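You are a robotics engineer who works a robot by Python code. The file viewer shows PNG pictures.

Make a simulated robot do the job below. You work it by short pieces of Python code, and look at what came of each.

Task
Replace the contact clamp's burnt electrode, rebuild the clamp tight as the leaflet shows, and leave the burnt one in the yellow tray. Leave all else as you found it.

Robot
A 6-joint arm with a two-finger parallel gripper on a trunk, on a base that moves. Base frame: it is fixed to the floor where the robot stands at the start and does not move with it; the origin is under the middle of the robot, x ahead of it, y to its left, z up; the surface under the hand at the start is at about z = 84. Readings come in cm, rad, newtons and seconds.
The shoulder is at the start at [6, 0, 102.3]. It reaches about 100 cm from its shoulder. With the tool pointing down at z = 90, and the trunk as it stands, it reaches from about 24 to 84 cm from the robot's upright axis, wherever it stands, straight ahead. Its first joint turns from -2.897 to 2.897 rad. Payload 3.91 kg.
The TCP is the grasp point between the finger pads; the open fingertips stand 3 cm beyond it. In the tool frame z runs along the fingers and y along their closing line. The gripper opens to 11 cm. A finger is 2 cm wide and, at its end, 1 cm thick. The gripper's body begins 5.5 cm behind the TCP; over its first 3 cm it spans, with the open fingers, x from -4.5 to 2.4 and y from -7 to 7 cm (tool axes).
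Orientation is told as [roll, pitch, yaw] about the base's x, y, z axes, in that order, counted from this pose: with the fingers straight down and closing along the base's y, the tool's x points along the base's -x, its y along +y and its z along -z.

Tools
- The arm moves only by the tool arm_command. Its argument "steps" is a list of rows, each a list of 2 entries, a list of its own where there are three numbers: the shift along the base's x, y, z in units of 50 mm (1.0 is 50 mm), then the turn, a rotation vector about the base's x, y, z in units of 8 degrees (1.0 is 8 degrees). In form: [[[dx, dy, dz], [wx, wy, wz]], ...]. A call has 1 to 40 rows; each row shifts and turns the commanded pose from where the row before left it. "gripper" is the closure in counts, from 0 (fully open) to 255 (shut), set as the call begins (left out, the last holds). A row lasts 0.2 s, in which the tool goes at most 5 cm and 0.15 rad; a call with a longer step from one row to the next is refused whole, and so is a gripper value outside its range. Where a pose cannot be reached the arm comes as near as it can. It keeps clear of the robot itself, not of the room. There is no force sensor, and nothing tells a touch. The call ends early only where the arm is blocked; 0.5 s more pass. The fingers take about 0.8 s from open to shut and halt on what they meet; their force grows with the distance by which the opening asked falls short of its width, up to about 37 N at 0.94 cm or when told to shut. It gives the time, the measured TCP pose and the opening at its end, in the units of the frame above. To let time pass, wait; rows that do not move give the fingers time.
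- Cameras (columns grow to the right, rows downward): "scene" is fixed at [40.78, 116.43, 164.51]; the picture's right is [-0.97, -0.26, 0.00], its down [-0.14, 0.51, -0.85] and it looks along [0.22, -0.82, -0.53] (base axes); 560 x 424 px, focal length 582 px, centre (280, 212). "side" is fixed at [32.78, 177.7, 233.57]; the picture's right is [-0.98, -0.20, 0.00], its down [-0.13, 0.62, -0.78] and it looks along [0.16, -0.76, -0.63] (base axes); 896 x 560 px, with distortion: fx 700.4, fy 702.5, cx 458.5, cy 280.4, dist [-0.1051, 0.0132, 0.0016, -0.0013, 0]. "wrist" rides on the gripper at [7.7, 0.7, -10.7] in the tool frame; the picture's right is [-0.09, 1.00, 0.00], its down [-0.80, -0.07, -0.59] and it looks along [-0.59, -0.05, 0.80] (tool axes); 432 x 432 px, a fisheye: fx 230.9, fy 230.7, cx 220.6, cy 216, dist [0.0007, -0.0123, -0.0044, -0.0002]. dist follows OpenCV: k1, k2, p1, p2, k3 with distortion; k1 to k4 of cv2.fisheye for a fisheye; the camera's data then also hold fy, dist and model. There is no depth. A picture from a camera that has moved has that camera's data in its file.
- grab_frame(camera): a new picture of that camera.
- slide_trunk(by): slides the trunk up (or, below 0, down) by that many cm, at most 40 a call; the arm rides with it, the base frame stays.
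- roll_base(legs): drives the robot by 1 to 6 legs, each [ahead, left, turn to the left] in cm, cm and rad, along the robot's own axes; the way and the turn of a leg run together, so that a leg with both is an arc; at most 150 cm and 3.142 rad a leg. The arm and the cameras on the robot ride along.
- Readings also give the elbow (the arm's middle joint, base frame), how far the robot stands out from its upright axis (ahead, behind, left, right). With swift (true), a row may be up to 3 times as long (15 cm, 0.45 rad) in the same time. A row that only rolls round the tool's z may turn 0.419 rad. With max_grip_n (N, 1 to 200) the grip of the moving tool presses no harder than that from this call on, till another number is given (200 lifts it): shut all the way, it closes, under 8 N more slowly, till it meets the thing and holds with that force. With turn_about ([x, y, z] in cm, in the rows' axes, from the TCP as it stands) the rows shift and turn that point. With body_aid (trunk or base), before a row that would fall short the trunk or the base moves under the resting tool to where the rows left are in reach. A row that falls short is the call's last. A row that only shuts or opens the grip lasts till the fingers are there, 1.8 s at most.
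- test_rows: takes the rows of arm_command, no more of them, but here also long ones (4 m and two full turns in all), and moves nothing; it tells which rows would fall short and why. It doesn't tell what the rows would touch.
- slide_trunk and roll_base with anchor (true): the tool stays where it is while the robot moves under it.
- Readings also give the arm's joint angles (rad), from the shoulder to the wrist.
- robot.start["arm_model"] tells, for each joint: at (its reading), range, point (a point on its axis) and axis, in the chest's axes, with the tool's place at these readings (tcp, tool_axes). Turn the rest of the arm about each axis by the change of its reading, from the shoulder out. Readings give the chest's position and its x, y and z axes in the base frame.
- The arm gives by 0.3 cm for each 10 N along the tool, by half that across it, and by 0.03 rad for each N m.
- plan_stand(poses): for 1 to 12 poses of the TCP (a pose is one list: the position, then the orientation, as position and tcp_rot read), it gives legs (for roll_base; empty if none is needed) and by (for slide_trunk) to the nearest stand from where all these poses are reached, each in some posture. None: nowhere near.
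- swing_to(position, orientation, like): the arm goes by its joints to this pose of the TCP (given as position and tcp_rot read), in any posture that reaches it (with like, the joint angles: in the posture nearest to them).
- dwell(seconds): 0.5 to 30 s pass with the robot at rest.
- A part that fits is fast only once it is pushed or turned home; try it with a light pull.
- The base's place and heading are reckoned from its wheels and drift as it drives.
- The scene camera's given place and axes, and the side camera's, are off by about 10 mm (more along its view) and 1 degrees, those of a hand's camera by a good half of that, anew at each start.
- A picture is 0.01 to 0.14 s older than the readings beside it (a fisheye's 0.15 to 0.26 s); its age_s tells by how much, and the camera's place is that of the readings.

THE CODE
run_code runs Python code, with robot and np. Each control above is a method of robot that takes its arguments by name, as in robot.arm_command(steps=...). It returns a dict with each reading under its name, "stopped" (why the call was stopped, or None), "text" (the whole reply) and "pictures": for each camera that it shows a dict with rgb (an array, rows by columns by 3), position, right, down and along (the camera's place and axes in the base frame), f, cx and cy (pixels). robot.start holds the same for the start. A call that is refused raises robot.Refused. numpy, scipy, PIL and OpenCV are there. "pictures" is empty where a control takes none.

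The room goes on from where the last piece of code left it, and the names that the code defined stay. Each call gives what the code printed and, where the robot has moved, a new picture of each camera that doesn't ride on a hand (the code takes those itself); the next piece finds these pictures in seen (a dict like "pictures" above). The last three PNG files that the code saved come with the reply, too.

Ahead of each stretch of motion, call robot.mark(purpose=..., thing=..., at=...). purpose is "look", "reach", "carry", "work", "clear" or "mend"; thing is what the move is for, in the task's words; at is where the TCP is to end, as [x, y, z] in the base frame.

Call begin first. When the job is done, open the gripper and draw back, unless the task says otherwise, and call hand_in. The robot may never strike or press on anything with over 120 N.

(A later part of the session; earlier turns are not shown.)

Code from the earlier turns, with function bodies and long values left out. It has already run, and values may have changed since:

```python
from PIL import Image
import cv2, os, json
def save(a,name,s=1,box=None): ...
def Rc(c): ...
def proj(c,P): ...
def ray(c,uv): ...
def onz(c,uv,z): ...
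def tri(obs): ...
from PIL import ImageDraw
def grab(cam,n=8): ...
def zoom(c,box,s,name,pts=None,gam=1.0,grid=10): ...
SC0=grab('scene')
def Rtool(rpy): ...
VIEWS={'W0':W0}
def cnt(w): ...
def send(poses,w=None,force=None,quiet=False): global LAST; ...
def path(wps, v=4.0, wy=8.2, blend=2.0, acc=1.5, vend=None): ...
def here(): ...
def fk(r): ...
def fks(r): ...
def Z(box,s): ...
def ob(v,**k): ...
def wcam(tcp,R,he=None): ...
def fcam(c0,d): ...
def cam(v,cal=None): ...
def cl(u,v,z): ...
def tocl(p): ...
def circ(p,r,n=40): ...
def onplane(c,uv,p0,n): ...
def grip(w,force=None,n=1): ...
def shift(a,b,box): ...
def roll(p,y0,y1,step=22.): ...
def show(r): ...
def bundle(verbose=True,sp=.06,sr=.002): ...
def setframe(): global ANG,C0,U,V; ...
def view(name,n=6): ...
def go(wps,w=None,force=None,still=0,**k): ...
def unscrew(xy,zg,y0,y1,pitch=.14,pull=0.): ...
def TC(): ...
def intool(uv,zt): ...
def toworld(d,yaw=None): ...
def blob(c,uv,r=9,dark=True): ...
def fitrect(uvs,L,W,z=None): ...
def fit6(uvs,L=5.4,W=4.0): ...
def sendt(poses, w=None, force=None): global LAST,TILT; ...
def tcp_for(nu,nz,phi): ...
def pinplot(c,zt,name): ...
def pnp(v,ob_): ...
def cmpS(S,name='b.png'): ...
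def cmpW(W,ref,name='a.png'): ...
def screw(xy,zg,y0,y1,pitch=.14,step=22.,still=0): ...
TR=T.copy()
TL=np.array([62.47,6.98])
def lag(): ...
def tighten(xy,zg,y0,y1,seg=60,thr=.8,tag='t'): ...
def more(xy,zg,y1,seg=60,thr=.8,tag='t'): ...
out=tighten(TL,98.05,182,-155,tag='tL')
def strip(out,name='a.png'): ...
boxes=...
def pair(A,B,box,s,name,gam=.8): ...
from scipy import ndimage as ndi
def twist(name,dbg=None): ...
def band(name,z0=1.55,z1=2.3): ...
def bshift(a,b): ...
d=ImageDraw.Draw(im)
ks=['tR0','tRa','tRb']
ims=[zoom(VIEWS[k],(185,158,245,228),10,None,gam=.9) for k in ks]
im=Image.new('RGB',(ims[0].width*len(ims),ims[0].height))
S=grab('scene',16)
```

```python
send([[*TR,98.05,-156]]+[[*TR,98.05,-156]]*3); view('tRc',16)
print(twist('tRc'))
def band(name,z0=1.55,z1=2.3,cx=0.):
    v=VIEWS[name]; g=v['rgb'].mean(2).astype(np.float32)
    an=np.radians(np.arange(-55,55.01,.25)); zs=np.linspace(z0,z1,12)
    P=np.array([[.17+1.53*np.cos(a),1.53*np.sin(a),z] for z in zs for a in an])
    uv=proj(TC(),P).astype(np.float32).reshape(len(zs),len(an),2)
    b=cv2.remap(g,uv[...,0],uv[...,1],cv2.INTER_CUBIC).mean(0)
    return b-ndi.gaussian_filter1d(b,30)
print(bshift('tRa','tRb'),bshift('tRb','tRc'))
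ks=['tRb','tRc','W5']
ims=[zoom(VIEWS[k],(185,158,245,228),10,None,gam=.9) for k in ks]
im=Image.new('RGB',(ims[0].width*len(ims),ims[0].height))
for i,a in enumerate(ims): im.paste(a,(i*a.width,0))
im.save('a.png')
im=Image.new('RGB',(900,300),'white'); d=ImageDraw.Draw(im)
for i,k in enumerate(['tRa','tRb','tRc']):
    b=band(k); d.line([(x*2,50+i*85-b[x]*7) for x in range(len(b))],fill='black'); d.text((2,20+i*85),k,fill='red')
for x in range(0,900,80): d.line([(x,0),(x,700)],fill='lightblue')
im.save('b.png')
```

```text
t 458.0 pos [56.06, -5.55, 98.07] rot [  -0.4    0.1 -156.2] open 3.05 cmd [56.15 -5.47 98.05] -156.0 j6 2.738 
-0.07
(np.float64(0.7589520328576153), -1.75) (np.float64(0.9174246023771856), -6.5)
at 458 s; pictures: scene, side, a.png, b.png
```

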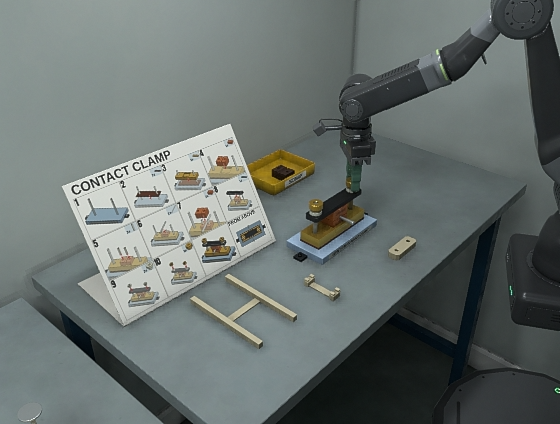

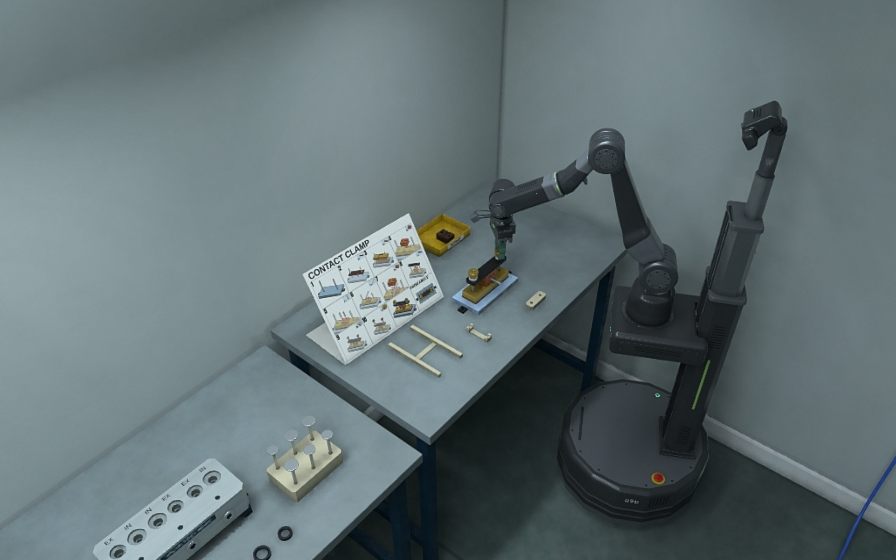

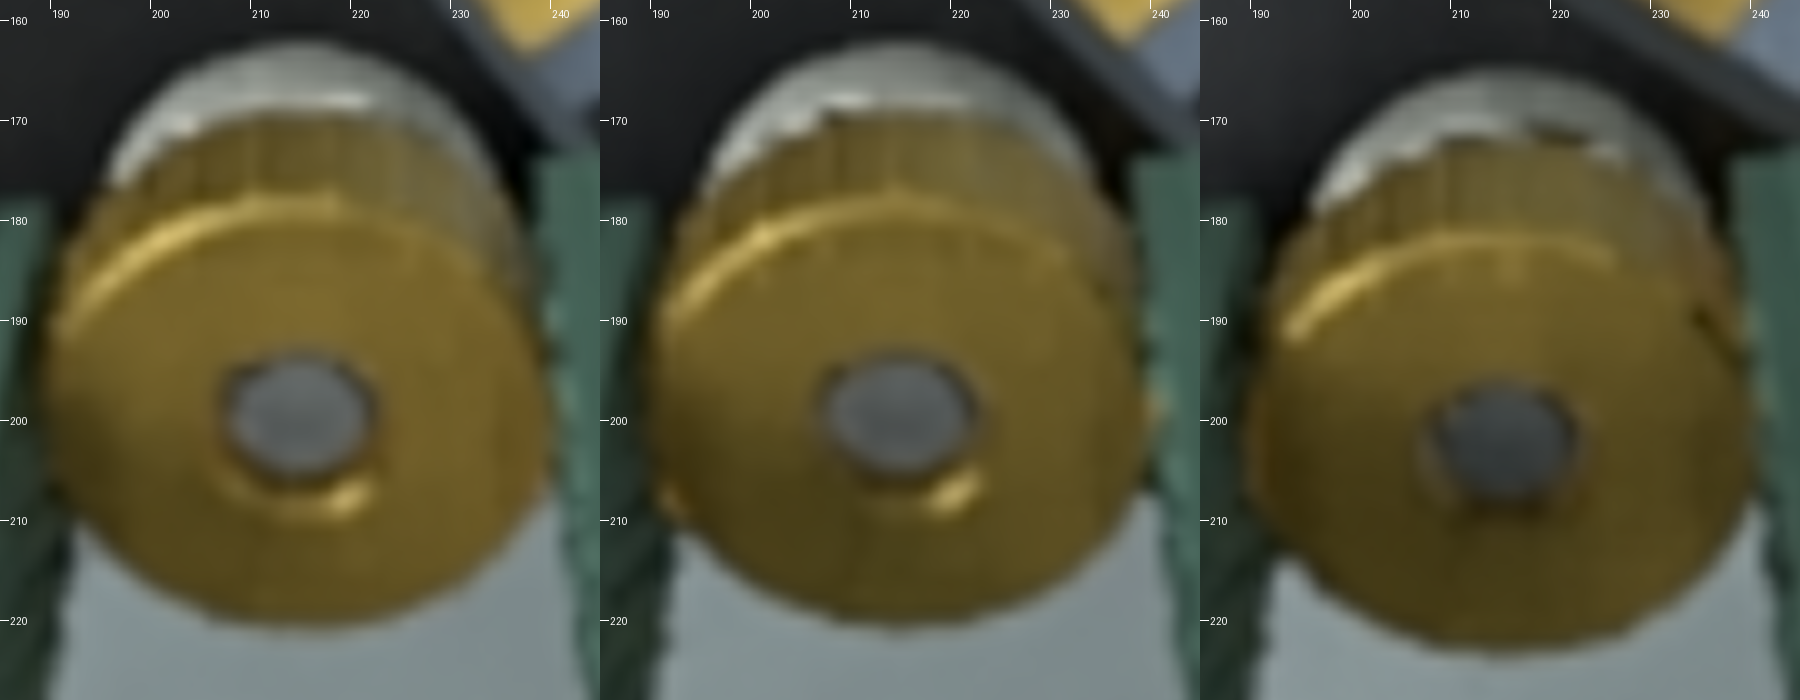

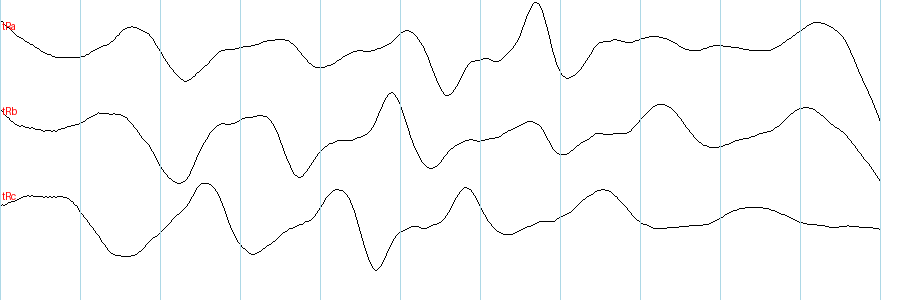

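```python
robot.mark(purpose='clear',thing='brass knurled nut',at=[50,-8,114])
grip(6)
go([[*TR,104,-156],[50,-8,114,-125]],w=11,still=2)
S=grab('scene',24); W=view('fin',10)
pair(S,SC0,(275,165,390,275),8,'a.png',gam=.75)
pair(S,SC0,(40,100,470,380),2,'b.png',gam=.85)
zoom(W,(0,0,432,432),2,'c.png',gam=.8)
for n,b in {'Lnut':(306,196,324,210),'Rnut':(343,174,361,186),'Rbush':(343,187,362,196),'Lbar':(303,214,318,225),'rod':(341,215,357,226),'base':(312,250,335,266),'leaflet':(200,150,240,180),'holder':(385,232,420,262),'H':(190,270,300,350),'cradle':(300,270,345,302),'tray':(295,155,320,185)}.items(): print(n,shift(SC0,S,b))
```

```text
t 459.0 pos [56.12, -5.81, 98.19] rot [   0.2   -0.1 -156.3] open 5.96 cmd [56.15 -5.47 98.05] -156.0 j6 2.745 
t 461.3 pos [49.9, -8.47, 114.16] rot [   0.1   -0.1 -125.1] open 11.0 cmd [ 50.  -8. 114.] -125.0 j6 2.142 
Lnut (array([-0.26,  0.51]), 0.979)
Rnut (array([-0.08,  0.38]), 0.911)
Rbush (array([-0.1 ,  0.21]), 0.979)
Lbar (array([0.09, 0.45]), 0.984)
rod (array([-0.47,  0.09]), 0.945)
base (array([-0.04,  0.12]), 0.997)
leaflet (array([ 0.03, -0.05]), 0.995)
holder (array([0.03, 0.03]), 0.997)
H (array([0.02, 0.02]), 0.999)
cradle (array([0.  , 0.01]), 0.992)
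tray (array([ 0.08, -0.02]), 0.996)
at 461 s; pictures: scene, side, a.png, b.png, c.png
```

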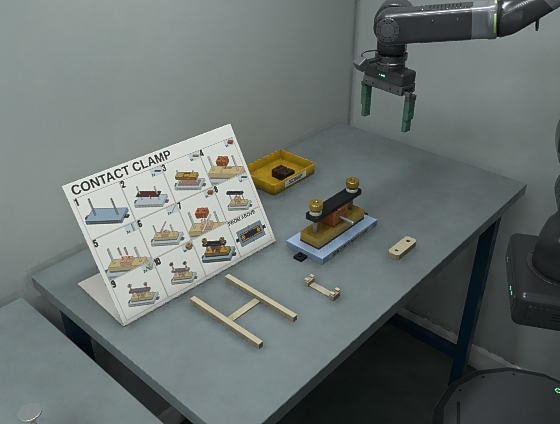

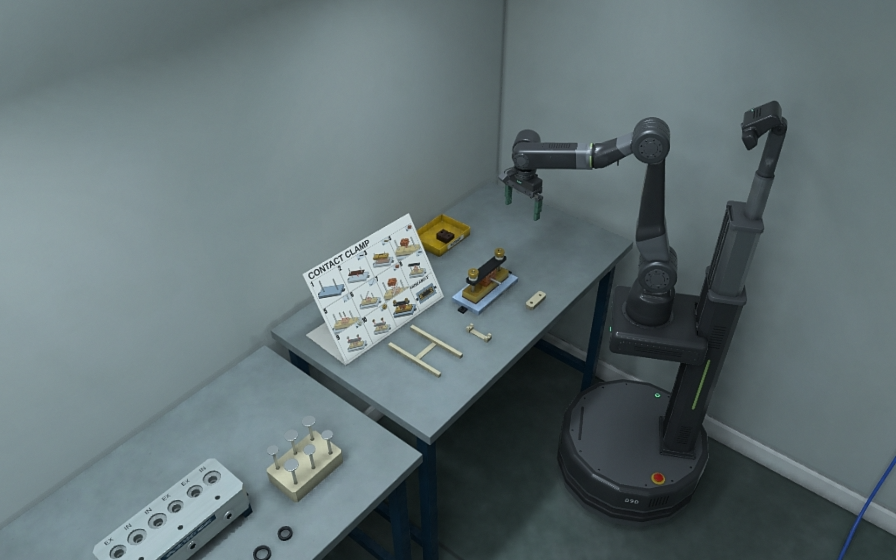

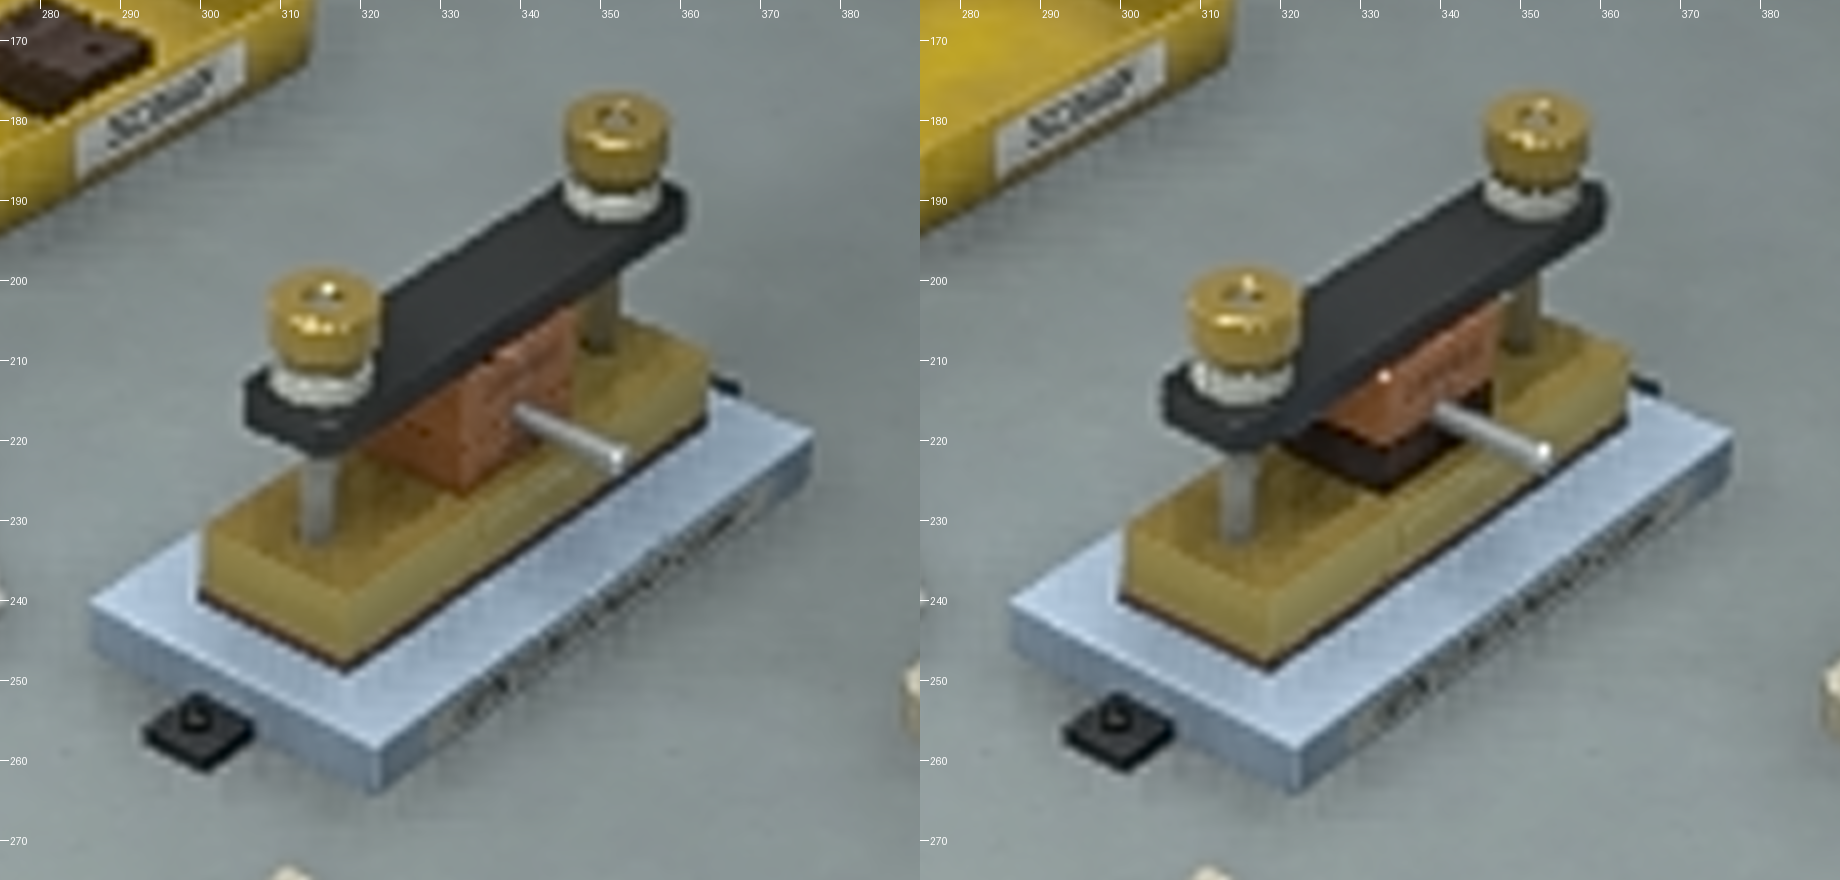

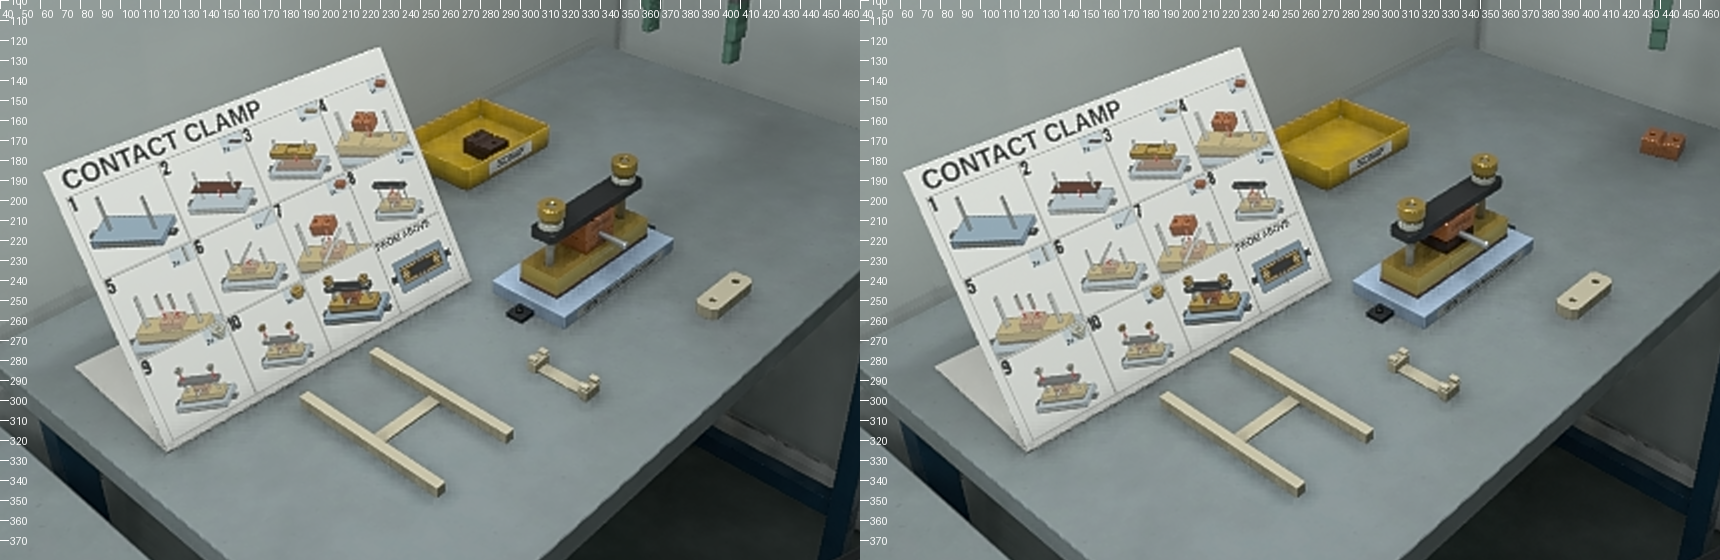

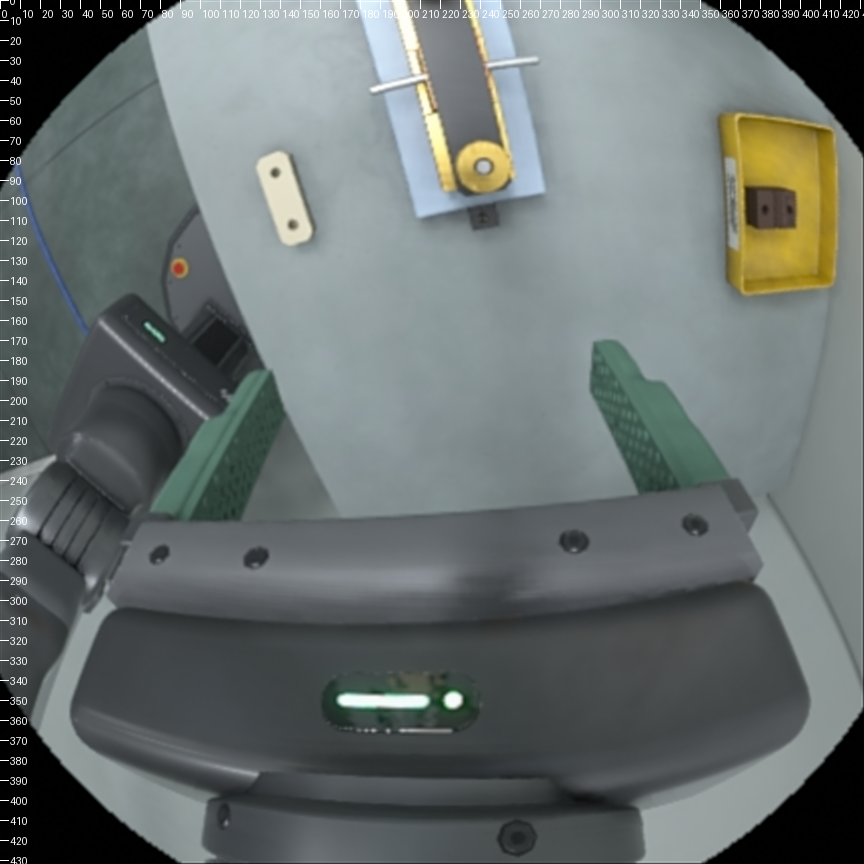

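Request:
hand_in()

```text
Handed in.
```

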